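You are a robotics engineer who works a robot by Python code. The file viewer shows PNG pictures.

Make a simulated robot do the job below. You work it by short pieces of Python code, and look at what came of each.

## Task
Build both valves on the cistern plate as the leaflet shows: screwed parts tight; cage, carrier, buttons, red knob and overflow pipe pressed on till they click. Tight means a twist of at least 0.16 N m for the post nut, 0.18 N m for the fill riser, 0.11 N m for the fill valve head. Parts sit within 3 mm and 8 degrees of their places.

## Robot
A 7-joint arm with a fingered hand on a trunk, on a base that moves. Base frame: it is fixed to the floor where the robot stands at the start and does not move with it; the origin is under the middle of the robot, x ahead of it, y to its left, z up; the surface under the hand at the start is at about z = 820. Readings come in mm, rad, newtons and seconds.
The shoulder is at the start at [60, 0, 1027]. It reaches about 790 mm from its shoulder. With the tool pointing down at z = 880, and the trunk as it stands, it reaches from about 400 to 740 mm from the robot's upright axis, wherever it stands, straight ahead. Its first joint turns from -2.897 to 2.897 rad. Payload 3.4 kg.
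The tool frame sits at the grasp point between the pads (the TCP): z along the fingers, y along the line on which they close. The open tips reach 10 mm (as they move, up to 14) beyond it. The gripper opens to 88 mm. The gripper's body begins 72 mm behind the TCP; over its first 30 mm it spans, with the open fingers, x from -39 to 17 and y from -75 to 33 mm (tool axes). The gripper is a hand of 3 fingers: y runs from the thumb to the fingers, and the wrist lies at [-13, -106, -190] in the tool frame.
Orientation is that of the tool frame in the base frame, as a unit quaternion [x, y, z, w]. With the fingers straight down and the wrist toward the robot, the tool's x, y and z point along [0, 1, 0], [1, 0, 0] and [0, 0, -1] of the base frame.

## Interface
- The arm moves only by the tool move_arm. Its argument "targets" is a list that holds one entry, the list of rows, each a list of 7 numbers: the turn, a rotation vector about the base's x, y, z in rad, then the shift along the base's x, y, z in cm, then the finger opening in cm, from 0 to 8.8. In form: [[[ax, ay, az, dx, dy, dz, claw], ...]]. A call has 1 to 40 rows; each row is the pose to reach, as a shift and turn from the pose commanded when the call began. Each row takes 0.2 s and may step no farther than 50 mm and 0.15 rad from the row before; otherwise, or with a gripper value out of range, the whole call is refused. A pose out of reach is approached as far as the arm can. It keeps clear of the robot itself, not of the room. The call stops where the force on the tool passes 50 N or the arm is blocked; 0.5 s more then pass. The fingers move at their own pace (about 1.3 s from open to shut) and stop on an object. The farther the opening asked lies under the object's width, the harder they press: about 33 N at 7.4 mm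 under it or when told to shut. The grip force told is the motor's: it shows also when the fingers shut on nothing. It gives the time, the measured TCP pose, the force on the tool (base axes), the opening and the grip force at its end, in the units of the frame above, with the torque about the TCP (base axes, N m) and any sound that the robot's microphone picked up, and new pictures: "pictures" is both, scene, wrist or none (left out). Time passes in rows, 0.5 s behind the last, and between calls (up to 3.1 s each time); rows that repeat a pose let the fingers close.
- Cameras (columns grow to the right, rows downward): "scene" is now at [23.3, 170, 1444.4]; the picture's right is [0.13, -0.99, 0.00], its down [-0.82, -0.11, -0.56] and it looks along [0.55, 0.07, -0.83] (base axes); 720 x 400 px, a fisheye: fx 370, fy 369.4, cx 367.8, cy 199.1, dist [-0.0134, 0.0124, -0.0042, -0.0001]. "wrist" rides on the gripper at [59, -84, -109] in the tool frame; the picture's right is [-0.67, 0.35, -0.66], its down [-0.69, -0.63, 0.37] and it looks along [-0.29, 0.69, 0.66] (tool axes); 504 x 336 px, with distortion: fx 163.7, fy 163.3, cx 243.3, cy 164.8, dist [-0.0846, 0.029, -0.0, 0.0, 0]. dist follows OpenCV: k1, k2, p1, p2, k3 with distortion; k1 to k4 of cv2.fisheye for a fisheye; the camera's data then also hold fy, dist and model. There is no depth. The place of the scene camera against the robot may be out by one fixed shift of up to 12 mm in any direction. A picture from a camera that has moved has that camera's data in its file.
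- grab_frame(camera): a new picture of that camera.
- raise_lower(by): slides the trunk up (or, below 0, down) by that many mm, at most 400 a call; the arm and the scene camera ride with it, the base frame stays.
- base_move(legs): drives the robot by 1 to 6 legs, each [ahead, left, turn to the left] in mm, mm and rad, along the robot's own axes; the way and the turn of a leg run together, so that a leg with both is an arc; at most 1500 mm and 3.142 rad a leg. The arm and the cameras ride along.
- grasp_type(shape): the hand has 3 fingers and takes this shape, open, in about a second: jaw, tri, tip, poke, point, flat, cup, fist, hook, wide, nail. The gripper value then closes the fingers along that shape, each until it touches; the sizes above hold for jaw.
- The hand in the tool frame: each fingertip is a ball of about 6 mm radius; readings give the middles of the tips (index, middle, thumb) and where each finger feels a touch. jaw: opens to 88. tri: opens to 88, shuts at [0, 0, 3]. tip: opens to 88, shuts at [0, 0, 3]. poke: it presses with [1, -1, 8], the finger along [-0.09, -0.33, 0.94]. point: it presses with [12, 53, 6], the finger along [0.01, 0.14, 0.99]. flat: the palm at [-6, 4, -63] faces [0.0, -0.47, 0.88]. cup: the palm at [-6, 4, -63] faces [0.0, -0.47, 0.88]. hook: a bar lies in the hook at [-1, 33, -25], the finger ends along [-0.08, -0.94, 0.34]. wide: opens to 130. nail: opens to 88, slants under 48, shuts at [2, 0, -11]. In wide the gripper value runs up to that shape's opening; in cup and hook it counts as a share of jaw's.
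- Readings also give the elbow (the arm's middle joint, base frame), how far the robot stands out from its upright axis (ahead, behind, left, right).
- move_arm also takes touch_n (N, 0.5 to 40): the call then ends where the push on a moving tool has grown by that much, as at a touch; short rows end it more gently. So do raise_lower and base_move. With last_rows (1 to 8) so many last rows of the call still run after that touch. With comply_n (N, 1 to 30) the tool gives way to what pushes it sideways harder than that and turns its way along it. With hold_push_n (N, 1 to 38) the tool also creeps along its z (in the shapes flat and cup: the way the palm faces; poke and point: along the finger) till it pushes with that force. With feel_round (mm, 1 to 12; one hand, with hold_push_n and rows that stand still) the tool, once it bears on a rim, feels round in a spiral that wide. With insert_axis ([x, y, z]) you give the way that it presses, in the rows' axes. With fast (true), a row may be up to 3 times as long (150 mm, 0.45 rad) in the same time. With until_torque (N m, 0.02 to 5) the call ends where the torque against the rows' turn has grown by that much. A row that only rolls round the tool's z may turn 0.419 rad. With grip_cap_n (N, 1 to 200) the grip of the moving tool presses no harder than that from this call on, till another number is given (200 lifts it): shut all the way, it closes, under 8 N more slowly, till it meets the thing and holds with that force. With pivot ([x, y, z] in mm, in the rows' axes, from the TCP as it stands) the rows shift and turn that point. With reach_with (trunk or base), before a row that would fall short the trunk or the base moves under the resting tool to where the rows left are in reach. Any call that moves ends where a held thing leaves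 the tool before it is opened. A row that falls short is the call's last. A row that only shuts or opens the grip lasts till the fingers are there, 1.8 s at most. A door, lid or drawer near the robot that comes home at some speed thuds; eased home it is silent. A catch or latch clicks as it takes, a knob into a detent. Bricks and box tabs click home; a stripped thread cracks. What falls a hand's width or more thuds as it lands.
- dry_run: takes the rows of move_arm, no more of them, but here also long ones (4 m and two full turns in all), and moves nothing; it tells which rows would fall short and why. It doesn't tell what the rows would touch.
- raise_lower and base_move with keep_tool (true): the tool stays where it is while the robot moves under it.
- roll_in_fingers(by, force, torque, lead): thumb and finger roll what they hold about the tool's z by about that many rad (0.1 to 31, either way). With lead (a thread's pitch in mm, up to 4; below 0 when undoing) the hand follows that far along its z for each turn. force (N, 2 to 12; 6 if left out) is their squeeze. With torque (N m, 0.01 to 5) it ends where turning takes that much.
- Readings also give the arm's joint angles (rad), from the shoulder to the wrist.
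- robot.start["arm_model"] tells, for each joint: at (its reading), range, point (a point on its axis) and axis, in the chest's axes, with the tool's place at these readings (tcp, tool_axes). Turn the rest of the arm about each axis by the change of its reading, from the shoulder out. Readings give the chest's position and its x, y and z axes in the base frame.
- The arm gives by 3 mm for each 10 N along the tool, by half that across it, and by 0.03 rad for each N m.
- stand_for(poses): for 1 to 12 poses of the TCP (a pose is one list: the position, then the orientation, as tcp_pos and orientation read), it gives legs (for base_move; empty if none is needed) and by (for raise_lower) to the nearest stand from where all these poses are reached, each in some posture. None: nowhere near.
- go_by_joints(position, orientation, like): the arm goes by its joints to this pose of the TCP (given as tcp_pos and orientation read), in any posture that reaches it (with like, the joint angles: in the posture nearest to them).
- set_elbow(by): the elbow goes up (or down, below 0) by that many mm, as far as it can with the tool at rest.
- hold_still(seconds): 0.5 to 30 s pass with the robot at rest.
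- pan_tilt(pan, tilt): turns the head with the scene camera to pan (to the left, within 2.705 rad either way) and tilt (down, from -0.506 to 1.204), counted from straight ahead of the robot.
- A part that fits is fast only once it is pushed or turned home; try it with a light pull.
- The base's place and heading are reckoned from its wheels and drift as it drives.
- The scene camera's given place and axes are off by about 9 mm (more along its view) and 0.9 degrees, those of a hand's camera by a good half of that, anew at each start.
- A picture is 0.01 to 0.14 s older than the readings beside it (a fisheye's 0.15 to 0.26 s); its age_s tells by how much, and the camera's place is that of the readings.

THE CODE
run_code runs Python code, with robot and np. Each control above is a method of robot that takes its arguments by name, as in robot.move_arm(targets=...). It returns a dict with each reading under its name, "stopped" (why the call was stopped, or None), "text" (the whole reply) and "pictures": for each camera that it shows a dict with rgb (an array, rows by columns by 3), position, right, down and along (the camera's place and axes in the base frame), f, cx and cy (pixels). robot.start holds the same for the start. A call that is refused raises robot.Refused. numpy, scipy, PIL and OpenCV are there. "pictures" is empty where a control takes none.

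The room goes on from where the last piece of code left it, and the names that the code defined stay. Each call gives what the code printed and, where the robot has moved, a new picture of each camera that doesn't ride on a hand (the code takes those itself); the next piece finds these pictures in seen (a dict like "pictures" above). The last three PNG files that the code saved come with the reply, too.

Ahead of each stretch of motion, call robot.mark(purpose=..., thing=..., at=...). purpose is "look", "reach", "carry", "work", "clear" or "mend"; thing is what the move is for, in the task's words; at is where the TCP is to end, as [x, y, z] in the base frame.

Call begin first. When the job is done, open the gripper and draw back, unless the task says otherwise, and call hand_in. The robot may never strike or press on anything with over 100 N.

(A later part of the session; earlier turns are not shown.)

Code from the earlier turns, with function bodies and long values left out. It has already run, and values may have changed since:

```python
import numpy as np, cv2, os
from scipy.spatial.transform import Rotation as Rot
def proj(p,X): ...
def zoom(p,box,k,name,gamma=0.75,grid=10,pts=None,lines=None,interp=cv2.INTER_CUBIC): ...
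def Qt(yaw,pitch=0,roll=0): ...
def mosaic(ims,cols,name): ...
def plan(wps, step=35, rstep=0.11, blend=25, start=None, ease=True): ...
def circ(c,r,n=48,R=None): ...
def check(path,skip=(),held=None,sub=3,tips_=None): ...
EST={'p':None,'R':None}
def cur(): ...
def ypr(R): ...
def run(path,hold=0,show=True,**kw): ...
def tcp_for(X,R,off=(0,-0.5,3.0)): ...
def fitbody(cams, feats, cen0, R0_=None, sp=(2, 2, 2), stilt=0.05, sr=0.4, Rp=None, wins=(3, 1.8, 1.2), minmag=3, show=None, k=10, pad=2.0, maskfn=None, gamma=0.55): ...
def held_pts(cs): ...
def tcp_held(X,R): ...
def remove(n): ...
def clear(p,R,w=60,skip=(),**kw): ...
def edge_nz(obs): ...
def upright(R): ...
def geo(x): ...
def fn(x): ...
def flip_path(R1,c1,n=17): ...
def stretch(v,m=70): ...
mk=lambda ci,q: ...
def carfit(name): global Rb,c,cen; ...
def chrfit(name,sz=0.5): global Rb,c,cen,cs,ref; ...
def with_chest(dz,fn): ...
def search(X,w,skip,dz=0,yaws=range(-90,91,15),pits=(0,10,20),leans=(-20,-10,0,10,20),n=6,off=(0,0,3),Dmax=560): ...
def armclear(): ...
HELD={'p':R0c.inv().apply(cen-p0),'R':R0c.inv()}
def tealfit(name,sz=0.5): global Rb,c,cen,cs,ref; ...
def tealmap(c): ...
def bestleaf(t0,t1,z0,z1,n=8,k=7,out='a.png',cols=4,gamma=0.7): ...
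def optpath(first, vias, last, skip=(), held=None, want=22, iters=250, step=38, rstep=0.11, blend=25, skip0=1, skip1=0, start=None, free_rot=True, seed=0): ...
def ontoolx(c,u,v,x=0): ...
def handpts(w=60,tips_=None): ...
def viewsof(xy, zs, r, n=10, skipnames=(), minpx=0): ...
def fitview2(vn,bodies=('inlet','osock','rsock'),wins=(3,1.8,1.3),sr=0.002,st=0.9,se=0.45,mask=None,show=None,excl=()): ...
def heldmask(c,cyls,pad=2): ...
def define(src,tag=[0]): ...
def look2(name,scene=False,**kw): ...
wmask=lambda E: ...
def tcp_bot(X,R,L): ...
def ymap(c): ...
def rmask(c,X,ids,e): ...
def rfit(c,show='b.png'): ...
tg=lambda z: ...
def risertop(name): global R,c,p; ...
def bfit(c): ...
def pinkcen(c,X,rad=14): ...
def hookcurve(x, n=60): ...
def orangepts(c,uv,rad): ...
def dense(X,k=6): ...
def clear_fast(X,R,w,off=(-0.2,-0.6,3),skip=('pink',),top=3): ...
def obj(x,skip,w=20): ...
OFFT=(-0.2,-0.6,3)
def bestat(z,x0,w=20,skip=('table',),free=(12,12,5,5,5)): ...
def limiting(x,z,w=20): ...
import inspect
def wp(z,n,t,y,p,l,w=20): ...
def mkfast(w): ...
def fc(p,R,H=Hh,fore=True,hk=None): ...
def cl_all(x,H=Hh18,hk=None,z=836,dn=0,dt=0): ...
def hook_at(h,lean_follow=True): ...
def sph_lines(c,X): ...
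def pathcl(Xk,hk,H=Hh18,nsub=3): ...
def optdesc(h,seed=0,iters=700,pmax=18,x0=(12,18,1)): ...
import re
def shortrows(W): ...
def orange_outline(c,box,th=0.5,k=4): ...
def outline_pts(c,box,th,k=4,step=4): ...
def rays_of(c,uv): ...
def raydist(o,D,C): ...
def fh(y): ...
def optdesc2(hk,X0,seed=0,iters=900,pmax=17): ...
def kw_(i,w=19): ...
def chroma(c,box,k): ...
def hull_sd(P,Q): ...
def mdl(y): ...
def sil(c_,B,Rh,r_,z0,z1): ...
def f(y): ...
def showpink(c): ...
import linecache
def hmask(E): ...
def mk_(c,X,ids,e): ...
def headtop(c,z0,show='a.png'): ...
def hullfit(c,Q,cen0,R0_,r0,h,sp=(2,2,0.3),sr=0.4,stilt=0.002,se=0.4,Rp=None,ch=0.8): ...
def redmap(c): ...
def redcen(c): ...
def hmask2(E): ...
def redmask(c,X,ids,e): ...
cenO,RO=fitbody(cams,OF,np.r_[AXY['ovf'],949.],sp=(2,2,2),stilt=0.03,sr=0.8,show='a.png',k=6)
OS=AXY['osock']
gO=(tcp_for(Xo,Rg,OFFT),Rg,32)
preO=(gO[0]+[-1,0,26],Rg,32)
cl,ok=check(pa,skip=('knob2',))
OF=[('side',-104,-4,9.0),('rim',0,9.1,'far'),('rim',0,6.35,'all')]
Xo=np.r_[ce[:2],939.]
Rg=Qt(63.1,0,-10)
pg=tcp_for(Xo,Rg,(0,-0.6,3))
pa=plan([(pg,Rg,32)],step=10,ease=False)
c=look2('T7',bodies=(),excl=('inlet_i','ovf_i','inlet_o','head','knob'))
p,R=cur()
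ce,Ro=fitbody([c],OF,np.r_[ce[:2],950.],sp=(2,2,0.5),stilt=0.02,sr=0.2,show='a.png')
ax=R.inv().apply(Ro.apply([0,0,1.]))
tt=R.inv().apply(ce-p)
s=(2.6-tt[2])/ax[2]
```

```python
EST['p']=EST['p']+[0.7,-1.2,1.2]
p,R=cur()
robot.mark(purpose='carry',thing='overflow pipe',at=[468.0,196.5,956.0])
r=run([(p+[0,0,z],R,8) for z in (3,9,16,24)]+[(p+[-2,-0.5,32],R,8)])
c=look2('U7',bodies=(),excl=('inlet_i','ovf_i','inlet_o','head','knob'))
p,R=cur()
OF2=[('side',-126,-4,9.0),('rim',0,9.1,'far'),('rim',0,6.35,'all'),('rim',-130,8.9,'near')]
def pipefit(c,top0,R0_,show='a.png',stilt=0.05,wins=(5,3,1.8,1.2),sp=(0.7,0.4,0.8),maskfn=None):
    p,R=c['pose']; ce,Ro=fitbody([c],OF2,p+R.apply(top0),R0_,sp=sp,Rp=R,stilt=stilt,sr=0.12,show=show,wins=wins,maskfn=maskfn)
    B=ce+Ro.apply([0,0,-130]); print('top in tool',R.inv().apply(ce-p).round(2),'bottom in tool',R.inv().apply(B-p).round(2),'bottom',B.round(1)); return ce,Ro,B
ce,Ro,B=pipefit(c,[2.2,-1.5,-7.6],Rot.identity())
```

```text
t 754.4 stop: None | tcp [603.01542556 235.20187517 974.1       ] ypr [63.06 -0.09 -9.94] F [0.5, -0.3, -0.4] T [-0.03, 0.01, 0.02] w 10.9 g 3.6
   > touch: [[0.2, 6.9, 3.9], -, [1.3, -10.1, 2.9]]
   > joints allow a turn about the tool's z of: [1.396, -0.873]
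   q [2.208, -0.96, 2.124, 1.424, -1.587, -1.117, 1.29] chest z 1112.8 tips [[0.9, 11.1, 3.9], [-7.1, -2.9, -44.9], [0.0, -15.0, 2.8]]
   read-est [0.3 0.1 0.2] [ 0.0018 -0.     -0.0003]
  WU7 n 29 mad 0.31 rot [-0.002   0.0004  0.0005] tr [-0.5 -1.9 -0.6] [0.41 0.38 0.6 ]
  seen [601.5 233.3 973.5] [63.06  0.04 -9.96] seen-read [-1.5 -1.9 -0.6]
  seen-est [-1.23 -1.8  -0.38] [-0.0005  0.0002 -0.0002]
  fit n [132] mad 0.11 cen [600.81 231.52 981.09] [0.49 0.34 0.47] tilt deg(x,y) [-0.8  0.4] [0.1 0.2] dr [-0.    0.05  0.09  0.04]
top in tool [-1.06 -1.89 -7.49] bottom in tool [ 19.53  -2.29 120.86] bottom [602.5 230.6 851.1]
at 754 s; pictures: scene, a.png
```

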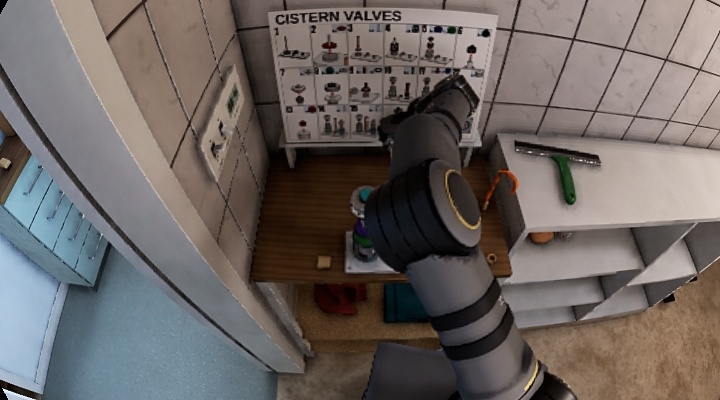

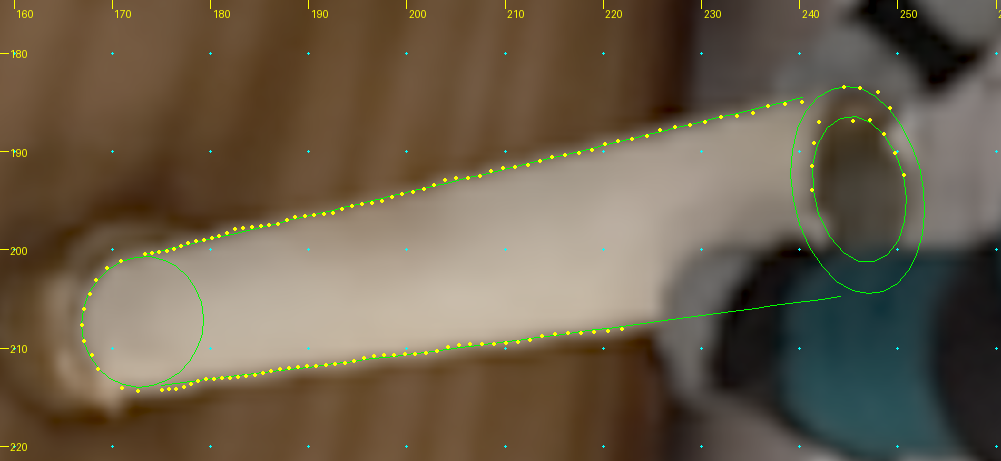

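```python
remove('ovf')
HELD['p']=R.inv().apply(B-p); HELD['R']=R.inv()*Ro; hp=held_pts([(9.1,0,130)]); TOP0=R.inv().apply(ce-p)
Rr=Qt(6,0,-9.6); hov=(tcp_held(np.r_[OS,858.5],Rr),Rr,8); print(ypr(upright(Rr)))
pa=plan([(p+[-14,-4,10],Qt(58,0,-9.8),8),(np.array([520,205,992.]),Qt(18,0,-9.6),8),(hov[0]+[8,2,8],Qt(7,0,-9.6),8),hov],step=22,rstep=0.09,blend=14)
cl,ok=check(pa,held=hp); print([clear(p_,R_,w_,held=hp,top=1)[0][0] for p_,R_,w_ in pa])
assert ok and cl>5
robot.mark(purpose='carry',thing='overflow pipe',at=[float(v) for v in hov[0].round()])
r=run(pa); print(armclear())
def pmask(E,hw=15):
    a,b=np.array([168,207.]),np.array([256,192.]); d=(b-a)/np.linalg.norm(b-a); s=np.clip((E-a)@d,0,np.linalg.norm(b-a)); return np.linalg.norm(E-a-s[:,None]*d,axis=1)>8+s*0.06
c=look2('V7',scene=True,bodies=('osock','rsock','riser2'),excl=('inlet_i','ovf_i','inlet_o','head','knob'),mask=pmask,show='b.png')
p,R=cur(); ce,Ro,B=pipefit(c,TOP0,R*HELD['R']); print('bottom - socket',(B-[*OS,851.9]).round(2))
```

```text
[ 6.   -0.18 -9.11]
rows 13 D 326 476 [('osock', (6.2, 12)), ('vsock', (14.8, 0)), ('leaf1', (22.1, 0)), ('leaf2', (23.2, 0)), ('leaf3', (23.3, 0))] | every row is in reach
[('vsock', 18.4), ('vsock', 23.9), ('vsock', 27.7), ('vsock', 33.5), ('vsock', 40.7), ('table', 46.1), ('table', 47.1), ('plate', 44.4), ('osock', 36.3), ('osock', 23.9), ('osock', 15.0), ('osock', 11.1), ('osock', 6.2)]
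t 757.5 stop: None | tcp [469.21542556 201.00187517 981.4       ] ypr [ 6.02 -0.46 -9.7 ] F [0.6, -0.2, 0.7] T [0.01, -0.02, -0.01] w 10.9 g 3.5
   > touch: [[0.3, 7.1, 3.7], -, [1.4, -10.3, 3.4]]
   > joints allow a turn about the tool's z of: [0.349, -6.109]
   q [1.25, -0.901, 1.609, 2.194, -1.78, -0.55, 2.342] chest z 1112.3 tips [[0.9, 11.1, 3.9], [-7.1, -2.9, -44.9], [0.0, -15.0, 2.8]]
   read-est [-0.8  2.9  0.5] [ 0.001  -0.0082  0.0004]
(array([  67.9,  203.3, 1272.9]), [('teal2', np.float64(130.3)), ('chrome2', np.float64(131.3))])
  WV7 n 122 mad 0.21 rot [ 0.0006  0.0007 -0.0028] tr [0.3 0.3 0.3] [0.38 0.42 0.32]
  seen [469.7 201.3 981. ] [ 5.85 -0.47 -9.6 ] seen-read [ 0.5  0.3 -0.4]
  seen-est [-0.33  3.17  0.03] [ 0.0026 -0.0077 -0.0026]
  fit n [130] mad 0.15 cen [468.16 200.63 988.69] [0.49 0.23 0.44] tilt deg(x,y) [0.4 0.1] [0.1 0.2] dr [ 0.23 -0.5  -0.32 -0.  ]
top in tool [-1.39 -1.61 -7.61] bottom in tool [ 20.37  -3.64 120.54] bottom [467.2 200.4 858.7]
bottom - socket [-0.94  3.89  6.79]
at 758 s; pictures: scene, b.png, a.png
```

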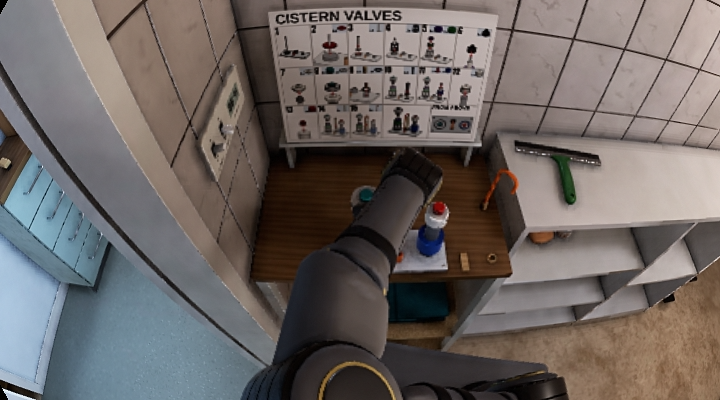

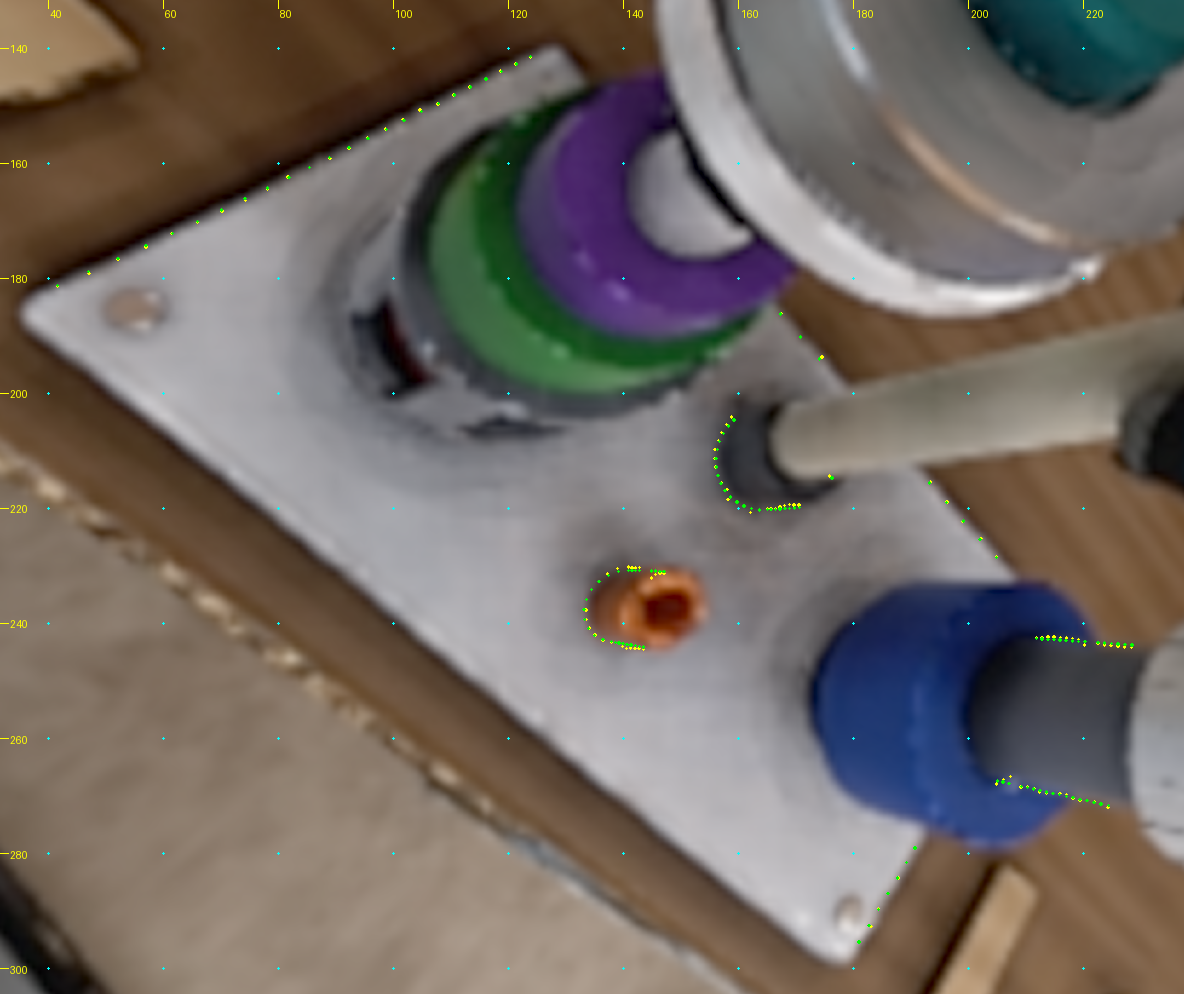

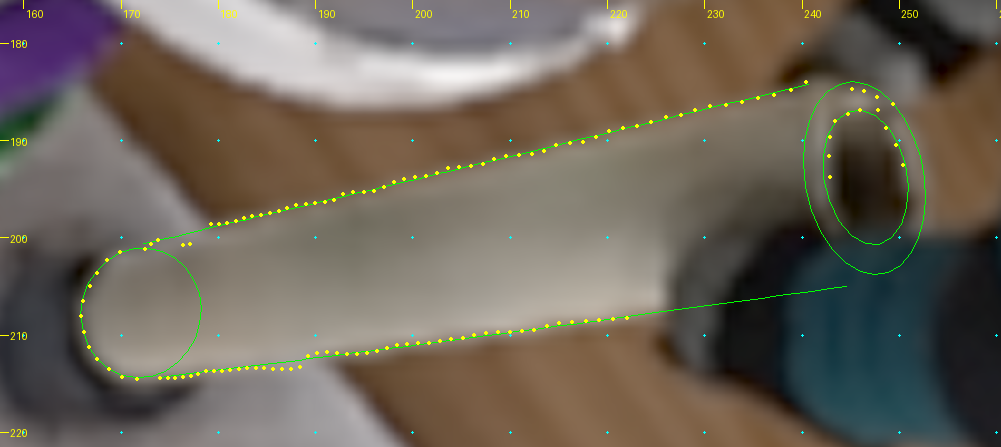

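```python
d=np.r_[OS-B[:2],0]+[-0.4,0,0]
r=run([(p+d*0.8+[0,0,-2],R,8),(p+d+[0,0,-5.0],R,8)])
def pipelook(name):
    global c,p,R,ce,Ro,B
    c=look2(name,bodies=('osock','rsock','riser2'),excl=('inlet_i','ovf_i','inlet_o','head','knob'),mask=pmask)
    p,R=cur(); ce,Ro,B=pipefit(c,TOP0,R*HELD['R'],show=None); print('bottom - socket',(B-[*OS,851.9]).round(2))
    Ls=[proj(c,circ([*OS,851.9],r_,40)) for r_ in (9.5,13.1)]+[proj(c,B+Ro.apply(circ([0,0,0],9,40)))]
    m=proj(c,np.r_[OS,851.9])[0]; box=(m[0]-20,m[1]-18,m[0]+20,m[1]+18)
    mosaic([zoom(c,box,17,None,gamma=0.5,lines=Ls),zoom(c,box,17,None,gamma=0.5,grid=0)],2,'a.png')
pipelook('W7')
```

```text
t 758.3 stop: None | tcp [469.41542556 199.10187517 976.9       ] ypr [ 6.02 -0.37 -9.77] F [-0.4, 0.6, 0.0] T [0.01, 0.05, 0.02] w 10.9 g 3.6
   > touch: [[0.1, 6.7, 3.5], -, [1.2, -9.8, 3.7]]
   > joints allow a turn about the tool's z of: [0.349, -6.109]
   q [1.265, -0.89, 1.625, 2.203, -1.759, -0.536, 2.311] chest z 1112.2 tips [[0.9, 11.1, 3.9], [-7.1, -2.9, -44.9], [0.0, -15.0, 2.8]]
   read-est [-0.8  1.7  0.9] [-0.0033  0.0007  0.0028]
  WW7 n 129 mad 0.12 rot [-0.0013  0.0015  0.0002] tr [ 1.  -0.3 -0.6] [0.36 0.41 0.3 ]
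  seen [470.6 197.9 976.6] [ 6.   -0.26 -9.74] seen-read [ 1.2 -1.2 -0.3]
  seen-est [0.32 0.55 0.62] [-0.0034  0.0027  0.0025]
  fit n [129] mad 0.15 cen [469.13 197.2  984.42] [0.53 0.24 0.48] tilt deg(x,y) [0.4 0.5] [0.1 0.2] dr [ 0.22 -0.92 -0.28  0.01]
top in tool [-1.53 -1.55 -7.7 ] bottom in tool [ 19.79  -3.42 120.53] bottom [468.1 196.2 854.4]
bottom - socket [-0.02 -0.35  2.53]
at 758 s; pictures: scene, a.png
```

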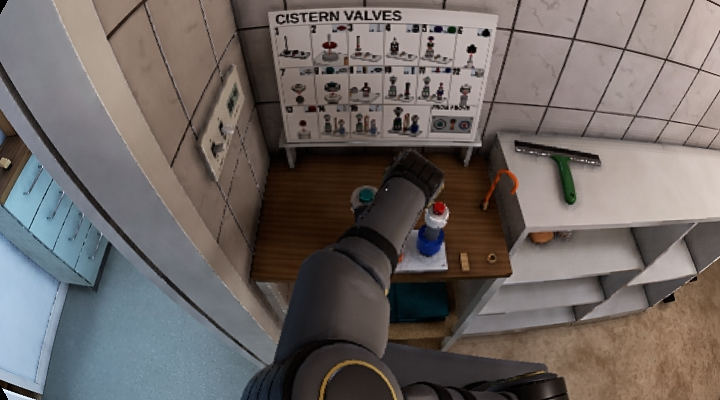

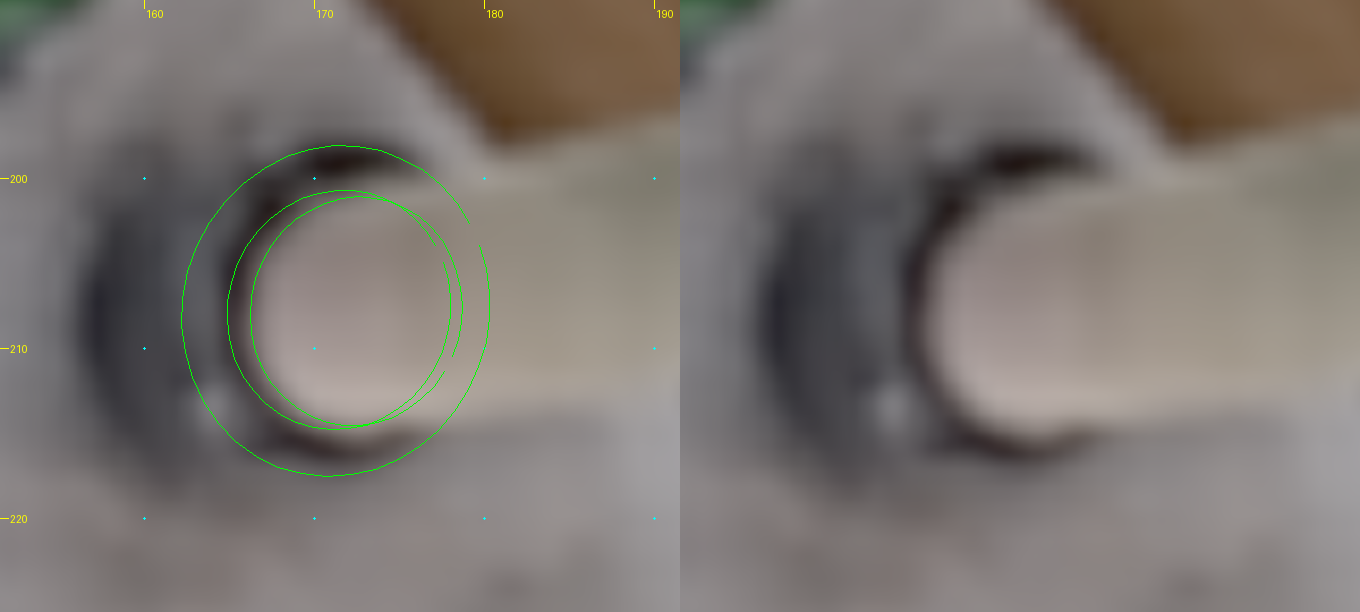

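```python
d=np.array([-0.3,0.2,0])
pa=[(p+d+[0,0,-z],R,8) for z in (1,2,3,4,5.2,6.6,8.5,11,14,17,19,21)]
r=run(pa,touch_n=2.5)
pipelook('X7')
```

```text
t 759.9 stop: stopped in row 6: the force on the tool changed by as much as was asked; the commanded pose now lies on the row's line, as far along as the tool got | tcp [469.71542556 196.80187517 974.        ] ypr [ 6.02 -0.37 -9.77] F [0.5, 0.2, 2.1] T [-0.03, -0.02, 0.0] w 10.9 g 3.4
   > touch: [[-0.1, 7.9, 4.0], -, [0.6, -9.6, 2.8]]
   > joints allow a turn about the tool's z of: [0.349, -6.109]
   > stopped in row 6: the force on the tool changed by as much as was asked; the commanded pose now lies on the row's line, as far along as the tool got
   q [1.272, -0.888, 1.635, 2.204, -1.745, -0.527, 2.299] chest z 1112.2 tips [[0.9, 11.1, 3.9], [-7.1, -2.9, -44.9], [0.0, -15.0, 2.8]]
  WX7 n 129 mad 0.19 rot [-0.0004  0.0014 -0.    ] tr [ 1.1  0.4 -0. ] [0.36 0.41 0.31]
  seen [471.  197.2 974.1] [ 5.95 -0.32 -9.66] seen-read [1.3 0.4 0.1]
  seen-est [1.3  0.41 0.08] [ 0.0015  0.0014 -0.0012]
  fit n [135] mad 0.15 cen [469.7  196.44 982.13] [0.61 0.27 0.53] tilt deg(x,y) [0.3 0.2] [0.2 0.2] dr [ 0.27 -1.19 -0.36  0.04]
top in tool [-1.66 -1.45 -7.9 ] bottom in tool [ 19.93  -2.93 120.29] bottom [469.1 196.  852.1]
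bottom - socket [ 0.91 -0.51  0.23]
at 760 s; pictures: scene, a.png
```

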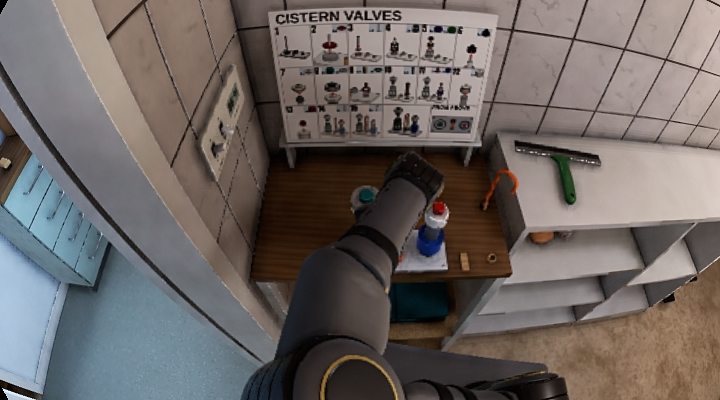

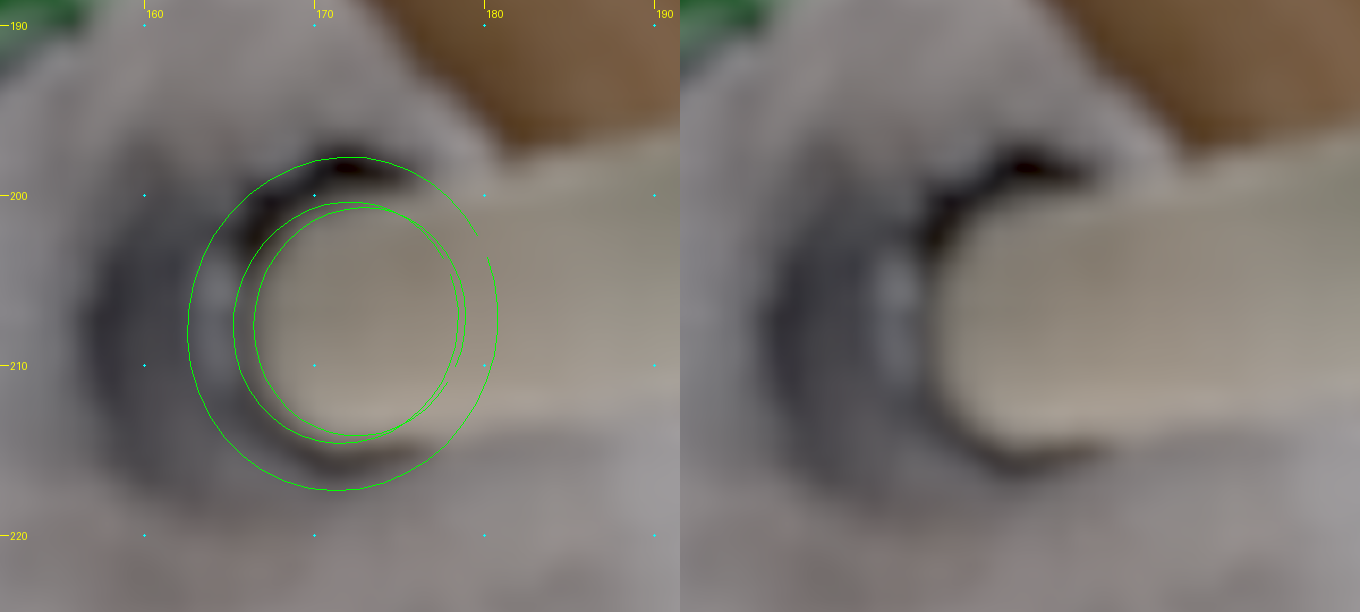

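```python
r=run([(p+[0,0,1.6],R,8),(p+[-0.9,0.45,1.6],R,8)])
pipelook('Y7')
```

```text
t 760.7 stop: None | tcp [468.71542556 197.60187517 974.8       ] ypr [ 6.02 -0.37 -9.77] F [0.0, -0.2, -0.3] T [-0.01, -0.03, -0.02] w 10.9 g 3.6
   > touch: [[0.6, 7.0, 3.9], -, [0.2, -10.1, 3.3]]
   > joints allow a turn about the tool's z of: [0.349, -6.109]
   q [1.264, -0.888, 1.627, 2.208, -1.752, -0.531, 2.304] chest z 1112.2 tips [[0.9, 11.1, 3.9], [-7.1, -2.9, -44.9], [0.0, -15.0, 2.8]]
   read-est [-1.4 -0.1 -0.9] [-0.0015 -0.0014  0.0012]
  WY7 n 128 mad 0.19 rot [-0.001   0.0019 -0.0005] tr [ 1.  -0.6  0.2] [0.37 0.41 0.31]
  seen [469.8 196.9 975.5] [ 5.98 -0.27 -9.72] seen-read [ 1.1 -0.7  0.7]
  seen-est [-0.31 -0.78 -0.21] [-0.0012  0.0005  0.0005]
  fit n [134] mad 0.17 cen [468.05 196.27 982.56] [0.43 0.2  0.42] tilt deg(x,y) [0.2 0.4] [0.1 0.2] dr [ 0.25 -0.61  0.01 -0.02]
top in tool [-1.22 -1.82 -6.99] bottom in tool [ 19.95  -3.17 121.27] bottom [467.6 195.3 852.6]
bottom - socket [-0.54 -1.21  0.66]
at 761 s; pictures: scene, a.png
```

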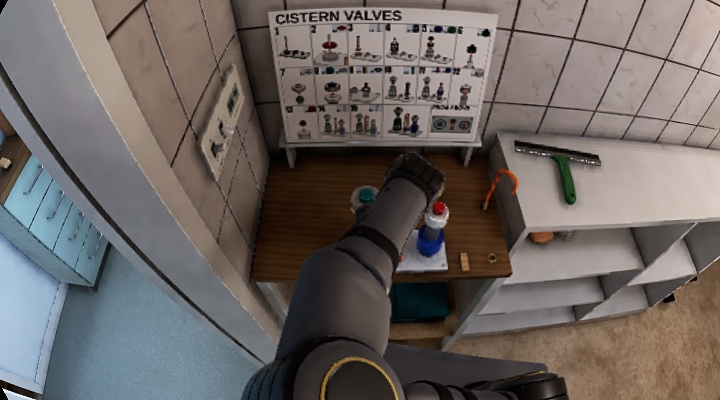

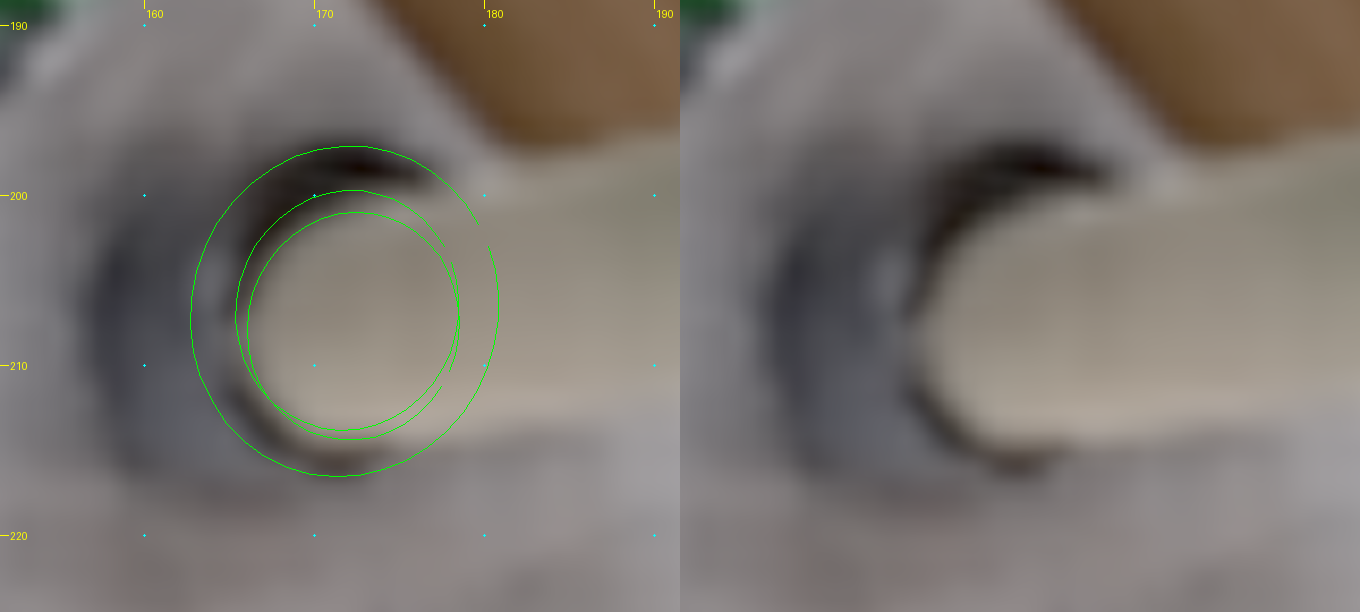

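```python
r=run([(p+[0.3,1.2,0],R,8)],hold=1)
pipelook('Z7')
```

```text
t 761.2 stop: None | tcp [470.11542556 198.60187517 976.1       ] ypr [ 6.02 -0.37 -9.77] F [-1.0, -1.0, -0.2] T [0.02, 0.0, 0.01] w 10.9 g 3.5
   > touch: [[-0.3, 7.1, 3.5], -, [1.4, -10.4, 3.6]]
   > joints allow a turn about the tool's z of: [0.349, -6.109]
   q [1.265, -0.892, 1.63, 2.204, -1.752, -0.531, 2.309] chest z 1112.2 tips [[0.9, 11.1, 3.9], [-7.1, -2.9, -44.9], [0.0, -15.0, 2.8]]
   read-est [0.  0.5 0.6] [-0.0002 -0.0019  0.0007]
  WZ7 n 129 mad 0.17 rot [-0.0007  0.0027  0.0001] tr [-0.   0.1 -0.2] [0.37 0.41 0.31]
  seen [469.9 198.3 974.8] [ 6.01 -0.29 -9.74] seen-read [-0.2 -0.3 -1.3]
  seen-est [-0.17  0.21 -0.67] [-0.0003 -0.0004  0.0006]
  fit n [132] mad 0.15 cen [468.46 197.58 982.6 ] [0.51 0.23 0.45] tilt deg(x,y) [0.5 0.4] [0.1 0.2] dr [ 0.23 -0.38 -0.4   0.  ]
top in tool [-1.52 -1.58 -7.66] bottom in tool [ 19.98  -3.63 120.53] bottom [467.3 196.7 852.6]
bottom - socket [-0.85  0.16  0.71]
at 761 s; pictures: scene, a.png
```

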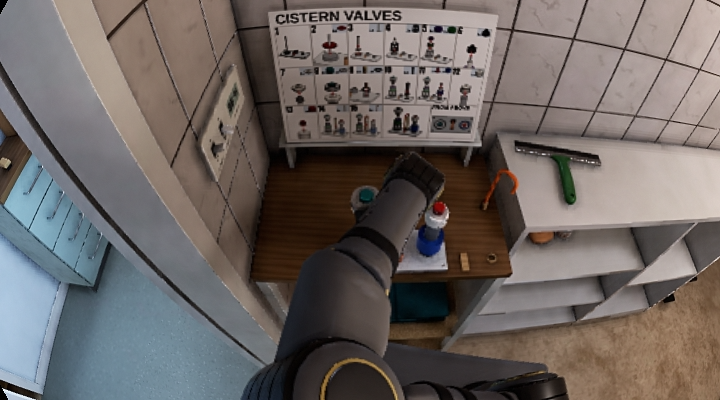

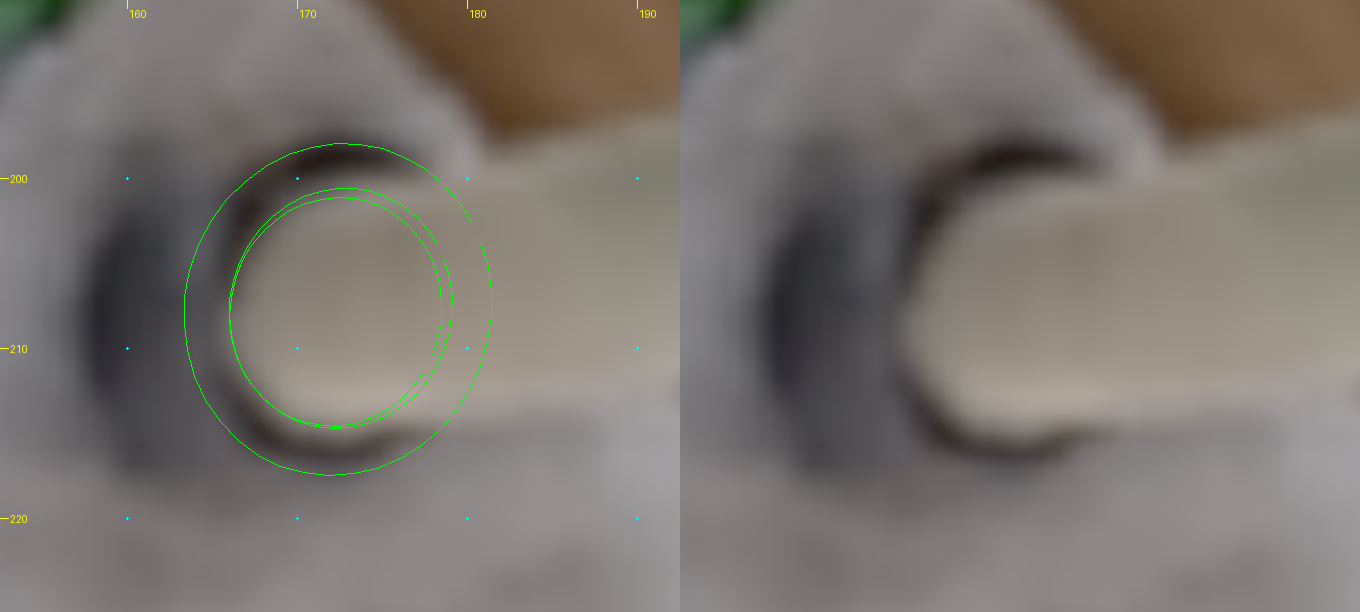

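```python
d=np.array([0.35,0,0])
pa=[(p+d+[0,0,-z],R,8) for z in (0.4,1.1,1.9,2.8,4,5.5,7.5,10,13,16,18.5)]
r=run(pa,touch_n=2.5)
pipelook('A8')
```

```text
t 763.0 stop: stopped in row 6: the force on the tool changed by as much as was asked; the commanded pose now lies on the row's line, as far along as the tool got | tcp [469.41542556 199.20187517 974.        ] ypr [ 6.02 -0.37 -9.77] F [0.3, -0.2, 1.9] T [0.01, -0.03, -0.03] w 11.0 g 4.1
   > touch: [[0.2, 7.3, 4.2], -, [-0.5, -10.1, 3.0]]
   > joints allow a turn about the tool's z of: [0.349, -6.109]
   > stopped in row 6: the force on the tool changed by as much as was asked; the commanded pose now lies on the row's line, as far along as the tool got
   q [1.271, -0.894, 1.637, 2.201, -1.747, -0.529, 2.309] chest z 1112.2 tips [[0.9, 11.1, 3.9], [-6.7, -3.3, -45.5], [0.0, -15.0, 2.8]]
  WA8 n 115 mad 0.18 rot [-0.0015  0.002   0.0012] tr [ 0.8 -0.5 -0.3] [0.37 0.41 0.31]
  seen [470.5 199.2 973.6] [ 6.05 -0.3  -9.72] seen-read [ 1.  -0.  -0.4]
  seen-est [ 1.04 -0.02 -0.38] [0.0004 0.0015 0.0006]
  fit n [133] mad 0.14 cen [468.99 198.25 981.83] [0.52 0.24 0.47] tilt deg(x,y) [0.6 1.1] [0.1 0.2] dr [ 0.25 -1.15 -0.02 -0.03]
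top in tool [-1.79 -1.65 -8.03] bottom in tool [ 18.17  -4.53 120.39] bottom [467.5 195.6 851.9]
bottom - socket [-0.61 -0.85 -0.03]
at 763 s; pictures: scene, a.png
```

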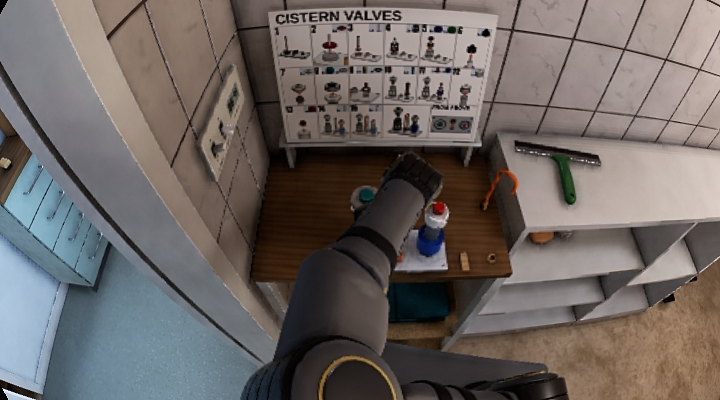

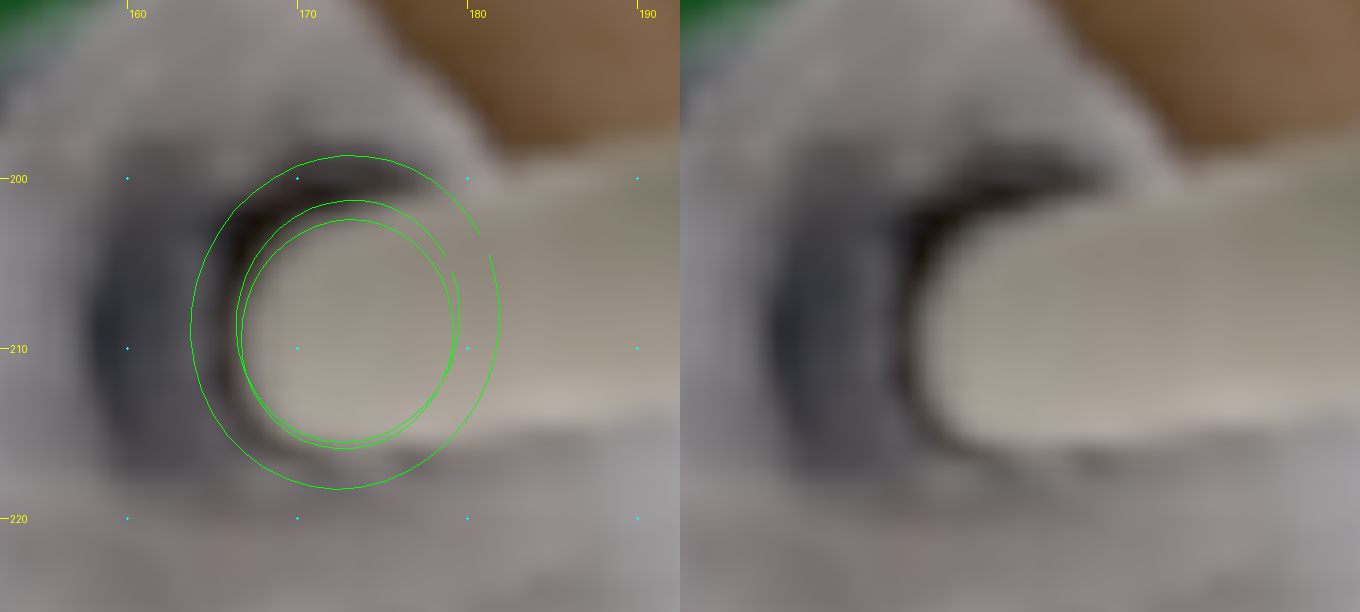

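```python
HELD['p']=np.array([19.2,-3.8,120.6]); 
axt=(TOP0-HELD['p']); axt/=np.linalg.norm(axt); k=np.cross([0,0,-1.],axt); HELD['R']=Rot.from_rotvec(k/np.linalg.norm(k)*np.arccos(-axt[2]))*Rot.from_euler('x',np.pi)
print(HELD['R'].apply([0,0,1]),axt)
Rup=upright(R); yv=Rup.apply([0,1,0])*[1,1,0]; yv/=np.linalg.norm(yv); xv=np.cross([0,0,1.],yv)
Rt=Rot.from_rotvec(-xv*np.radians(5))*Rup; print((Rt*HELD['R']).apply([0,0,1]))
Ft=np.r_[OS,851.9]+1.6*yv+[0,0,2.6]
pa=[(p+[0,0,2.0],R,8)]+plan([(tcp_held(Ft,Rt),Rt,8)],step=6,rstep=0.04,ease=False,start=(p+[0,0,2.4],R))
print(check(pa,held=held_pts([(9.1,0,130)]),skip=('osock',)))
r=run(pa,hold=1)
pipelook('B8'); print('along pinch',(B[:2]-OS)@yv[:2],'across',(B[:2]-OS)@xv[:2])
```

```text
[-0.15621019  0.01470697 -0.98761434] [-0.15621019  0.01470697 -0.98761434]
[-0.08253238 -0.02800946  0.9961947 ]
rows 4 D 296 326 [('plate', (19.7, 0)), ('chrome2', (21.4, 0)), ('carrier2', (24.5, 0)), ('rsock', (29.0, 0)), ('blue2', (30.7, 3))] | every row is in reach
(19.7, True)
t 764.4 stop: None | tcp [461.91542556 194.10187517 975.6       ] ypr [ 6.12 -5.64 -9.24] F [0.3, -0.4, -0.6] T [0.01, 0.0, 0.01] w 11.0 g 3.4
   > touch: [[0.3, 6.8, 4.0], -, [0.7, -9.3, 2.9]]
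   > joints allow a turn about the tool's z of: [0.0, -5.76]
   q [1.178, -0.815, 1.618, 2.318, -1.545, -0.391, 2.098] chest z 1112.2 tips [[0.9, 11.1, 3.9], [-6.7, -3.3, -45.5], [0.9, -15.3, 3.3]]
   read-est [ 0.4 -0.  -0.8] [-0.0054  0.0019  0.0009]
Traceback (most recent call last):
  File "code388", line 10, in <module>
    pipelook('B8'); print('along pinch',(B[:2]-OS)@yv[:2],'across',(B[:2]-OS)@xv[:2])
    ~~~~~~~~^^^^^^
  File "code383", line 5, in pipelook
    c=look2(name,bodies=('osock','rsock','riser2'),excl=('inlet_i','ovf_i','inlet_o','head','knob'),mask=pmask)
  File "code231", line 3, in look2
    e=cur(); p,R=fitview2(vn,**kw); print('  seen-est',(p-e[0]).round(2),(R*e[1].inv()).as_rotvec().round(4)); EST['p'],EST['R']=p,R
                 ~~~~~~~~^^^^^^^^^
  File "code68", line 6, in read_prior
    st_=v['state']; R=Rt(st_); pos=np.array(st_['tcp_pos'])+R.apply(PWT); M=R.as_matrix()@RWT; M0=np.stack([v['right'],v['down'],v['along']],1)
                      ~~^^^^^
TypeError: 'scipy.spatial.transform._rotation.Rotation' object is not callable
at 764 s; pictures: scene
```

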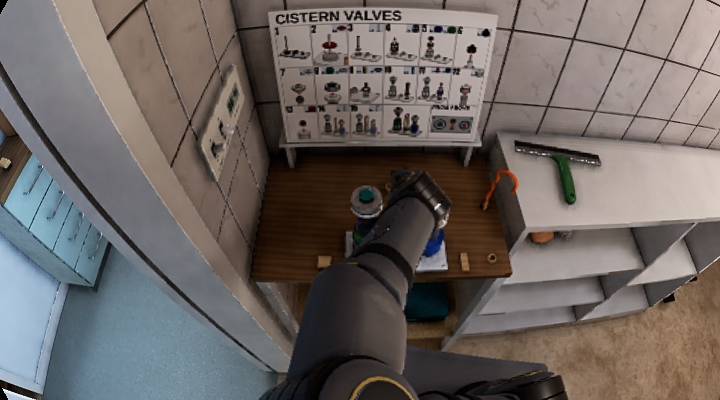

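```python
Rtilt=Rt
defs={}
for k in sorted([k for k in linecache.cache if k.startswith('code') and k[4:].isdigit()],key=lambda s:int(s[4:])):
    Ls_=linecache.cache[k][2] if len(linecache.cache[k])>2 else []
    for i,l in enumerate(Ls_):
        m=re.match(r'def (\w+)\(',l)
        if m:
            j=i+1
            while j<len(Ls_) and Ls_[j].startswith(' '): j+=1
            defs[m.group(1)]=(k,''.join(Ls_[i:j]))
bad=[n for n in defs if not inspect.isfunction(globals().get(n))]; print(bad)
print(defs['Rt']); exec(defs['Rt'][1])
pipelook('B8'); print('along pinch',(B[:2]-OS)@yv[:2],'across',(B[:2]-OS)@xv[:2])
```

```text
['Rt', 'res', 'cl']
('code6', "def Rt(r): return Rot.from_quat(r['orientation'])\n")
  WB8 n 133 mad 0.21 rot [ 0.0001  0.0013 -0.0017] tr [ 0.5  0.5 -0.4] [0.36 0.4  0.3 ]
  seen [461.6 193.3 975.6] [ 5.97 -5.53 -9.21] seen-read [-0.3 -0.8 -0. ]
  seen-est [ 0.09 -0.81 -0.8 ] [-0.0053  0.0039 -0.0017]
  fit n [133] mad 0.11 cen [459.47 192.22 983.  ] [0.51 0.21 0.4 ] tilt deg(x,y) [-4.2 -1.2] [0.2 0.1] dr [ 0.22 -0.48 -0.27 -0.01]
top in tool [-1.56 -1.65 -7.46] bottom in tool [ 18.84  -4.28 120.9 ] bottom [469.  195.  853.4]
bottom - socket [ 0.84 -1.48  1.48]
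along pinch 0.314828907499203 across -1.6738519400662355
at 764 s; pictures: a.png
```

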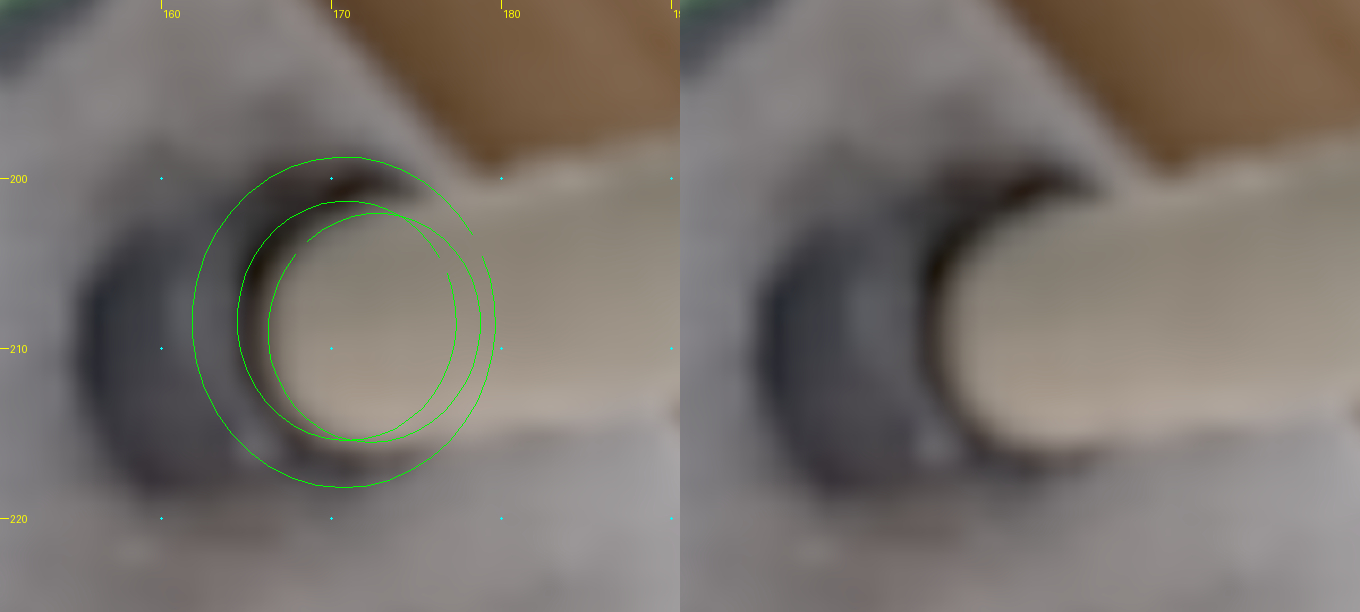

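```python
seq=[(1.0,0.6,0),(1.6,0.7,0),(1.6,0.7,0.9),(1.6,0.6,1.8),(1.6,-0.1,2.2),(1.6,-0.8,2.5),(1.6,-1.5,2.9),(1.6,-1.7,3.8),(1.6,-1.7,5),(1.6,-1.7,6.3)]
pa=[(p+a*xv+b*yv+[0,0,-z],R,8) for a,b,z in seq]
r=run(pa,touch_n=3)
pipelook('C8'); print('along pinch',(B[:2]-OS)@yv[:2],'across',(B[:2]-OS)@xv[:2])
```

```text
t 766.9 stop: stopped in row 10: the force on the tool changed by as much as was asked; the commanded pose now lies on the row's line, as far along as the tool got | tcp [458.61542556 194.80187517 973.        ] ypr [ 5.96 -5.66 -9.24] F [0.0, -0.2, 1.2] T [-0.02, 0.01, -0.01] w 10.9 g 3.6
   > touch: [[0.0, 7.0, 4.0], -, [1.0, -10.2, 3.4]]
   > joints allow a turn about the tool's z of: [0.0, -5.76]
   > stopped in row 10: the force on the tool changed by as much as was asked; the commanded pose now lies on the row's line, as far along as the tool got
   q [1.169, -0.815, 1.621, 2.323, -1.541, -0.384, 2.101] chest z 1112.2 tips [[0.9, 11.1, 3.9], [-6.7, -3.3, -45.5], [-0.4, -14.7, 3.4]]
  WC8 n 134 mad 0.19 rot [0.     0.0006 0.0001] tr [ 0.6  0.2 -0.2] [0.36 0.4  0.3 ]
  seen [459.2 195.  973.6] [ 5.98 -5.57 -9.19] seen-read [0.6 0.2 0.6]
  seen-est [0.56 0.25 0.62] [0.0004 0.0016 0.0004]
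  fit n [135] mad 0.17 cen [457.02 193.88 981.44] [0.53 0.22 0.39] tilt deg(x,y) [-5.8 -1.2] [0.2 0.1] dr [ 0.31 -0.06 -0.41  0.01]
top in tool [-1.69 -1.64 -7.84] bottom in tool [ 17.45  -1.03 120.74] bottom [470.1 196.6 852.1]
bottom - socket [1.94 0.07 0.22]
along pinch 1.8583151158866287 across -0.5549497738089111
at 767 s; pictures: scene, a.png
```

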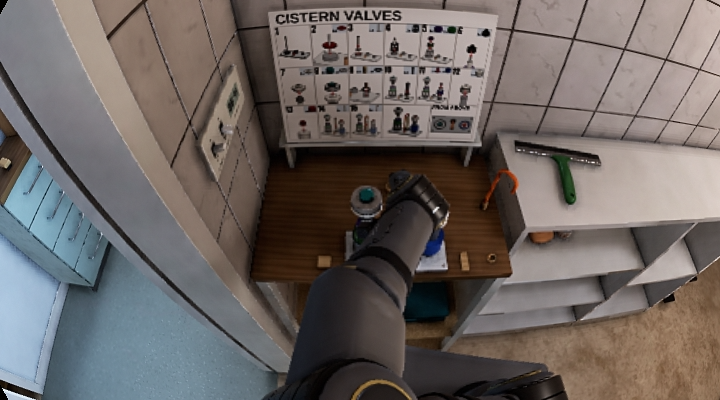

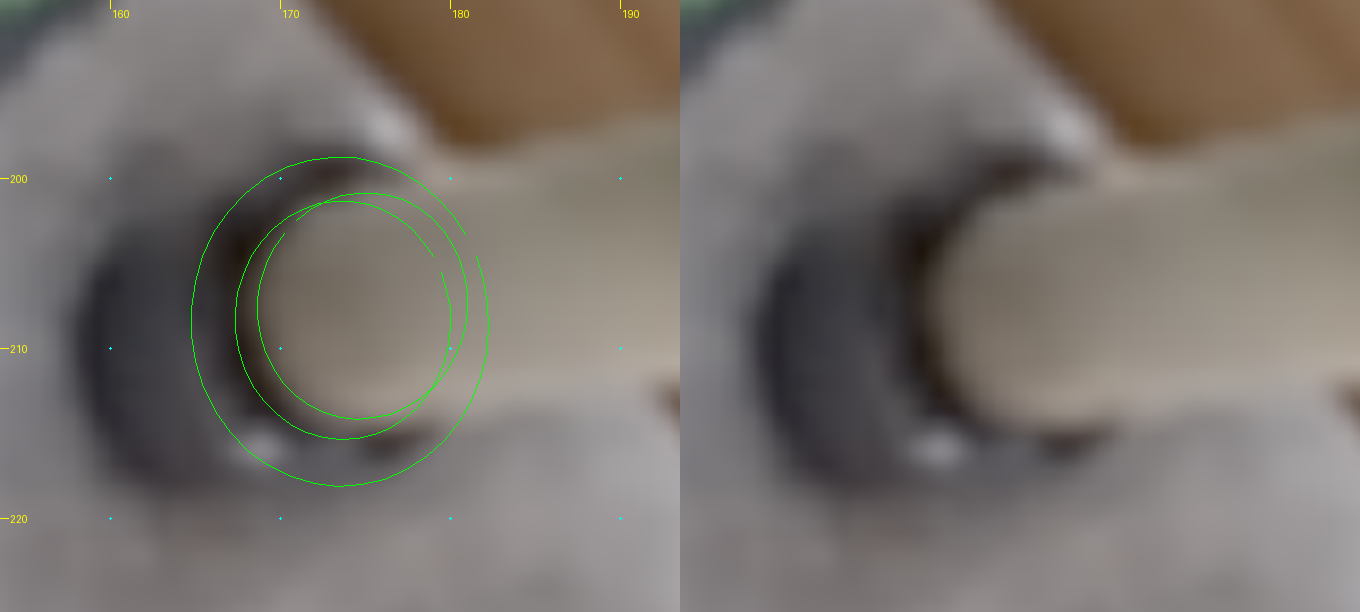

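```python
r=run([(p+[0,0,0.6],R,8),(p+[0,0,1.1],R,8)],hold=2)
pipelook('D8'); print('along pinch',(B[:2]-OS)@yv[:2],'across',(B[:2]-OS)@xv[:2])
```

```text
t 767.8 stop: None | tcp [459.21542556 194.00187517 975.7       ] ypr [ 6.12 -5.64 -9.24] F [0.2, -0.5, -0.3] T [0.02, 0.03, 0.02] w 10.9 g 3.6
   > mean force: [0.31, -0.3, -0.42]
   > touch: [[-0.5, 7.5, 4.0], -, [1.8, -10.5, 2.6]]
   > joints allow a turn about the tool's z of: [0.0, -5.76]
   q [1.166, -0.813, 1.618, 2.325, -1.543, -0.384, 2.1] chest z 1112.2 tips [[0.9, 11.1, 3.9], [-6.7, -3.3, -45.5], [-0.4, -14.7, 3.4]]
   read-est [ 0. -1.  1.] [-0.0006 -0.0014  0.0024]
  WD8 n 129 mad 0.2 rot [ 0.0001  0.0007 -0.0006] tr [ 0.4  0.  -1. ] [0.37 0.4  0.3 ]
  seen [458.9 194.1 974.4] [ 5.99 -5.63 -9.16] seen-read [-0.3  0.1 -1.3]
  seen-est [-0.3  -0.96 -0.35] [ 0.0007 -0.0009  0.0002]
  fit n [130] mad 0.17 cen [456.62 192.85 981.91] [0.46 0.19 0.36] tilt deg(x,y) [-5.1 -1.9] [0.2 0.2] dr [ 0.22 -0.12 -0.31  0.05]
top in tool [-1.68 -1.78 -7.59] bottom in tool [ 19.3   -2.16 120.71] bottom [468.3 197.1 852.5]
bottom - socket [0.11 0.58 0.6 ]
along pinch 0.2897217685117015 across 0.5136354904863627
at 768 s; pictures: scene, a.png
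```

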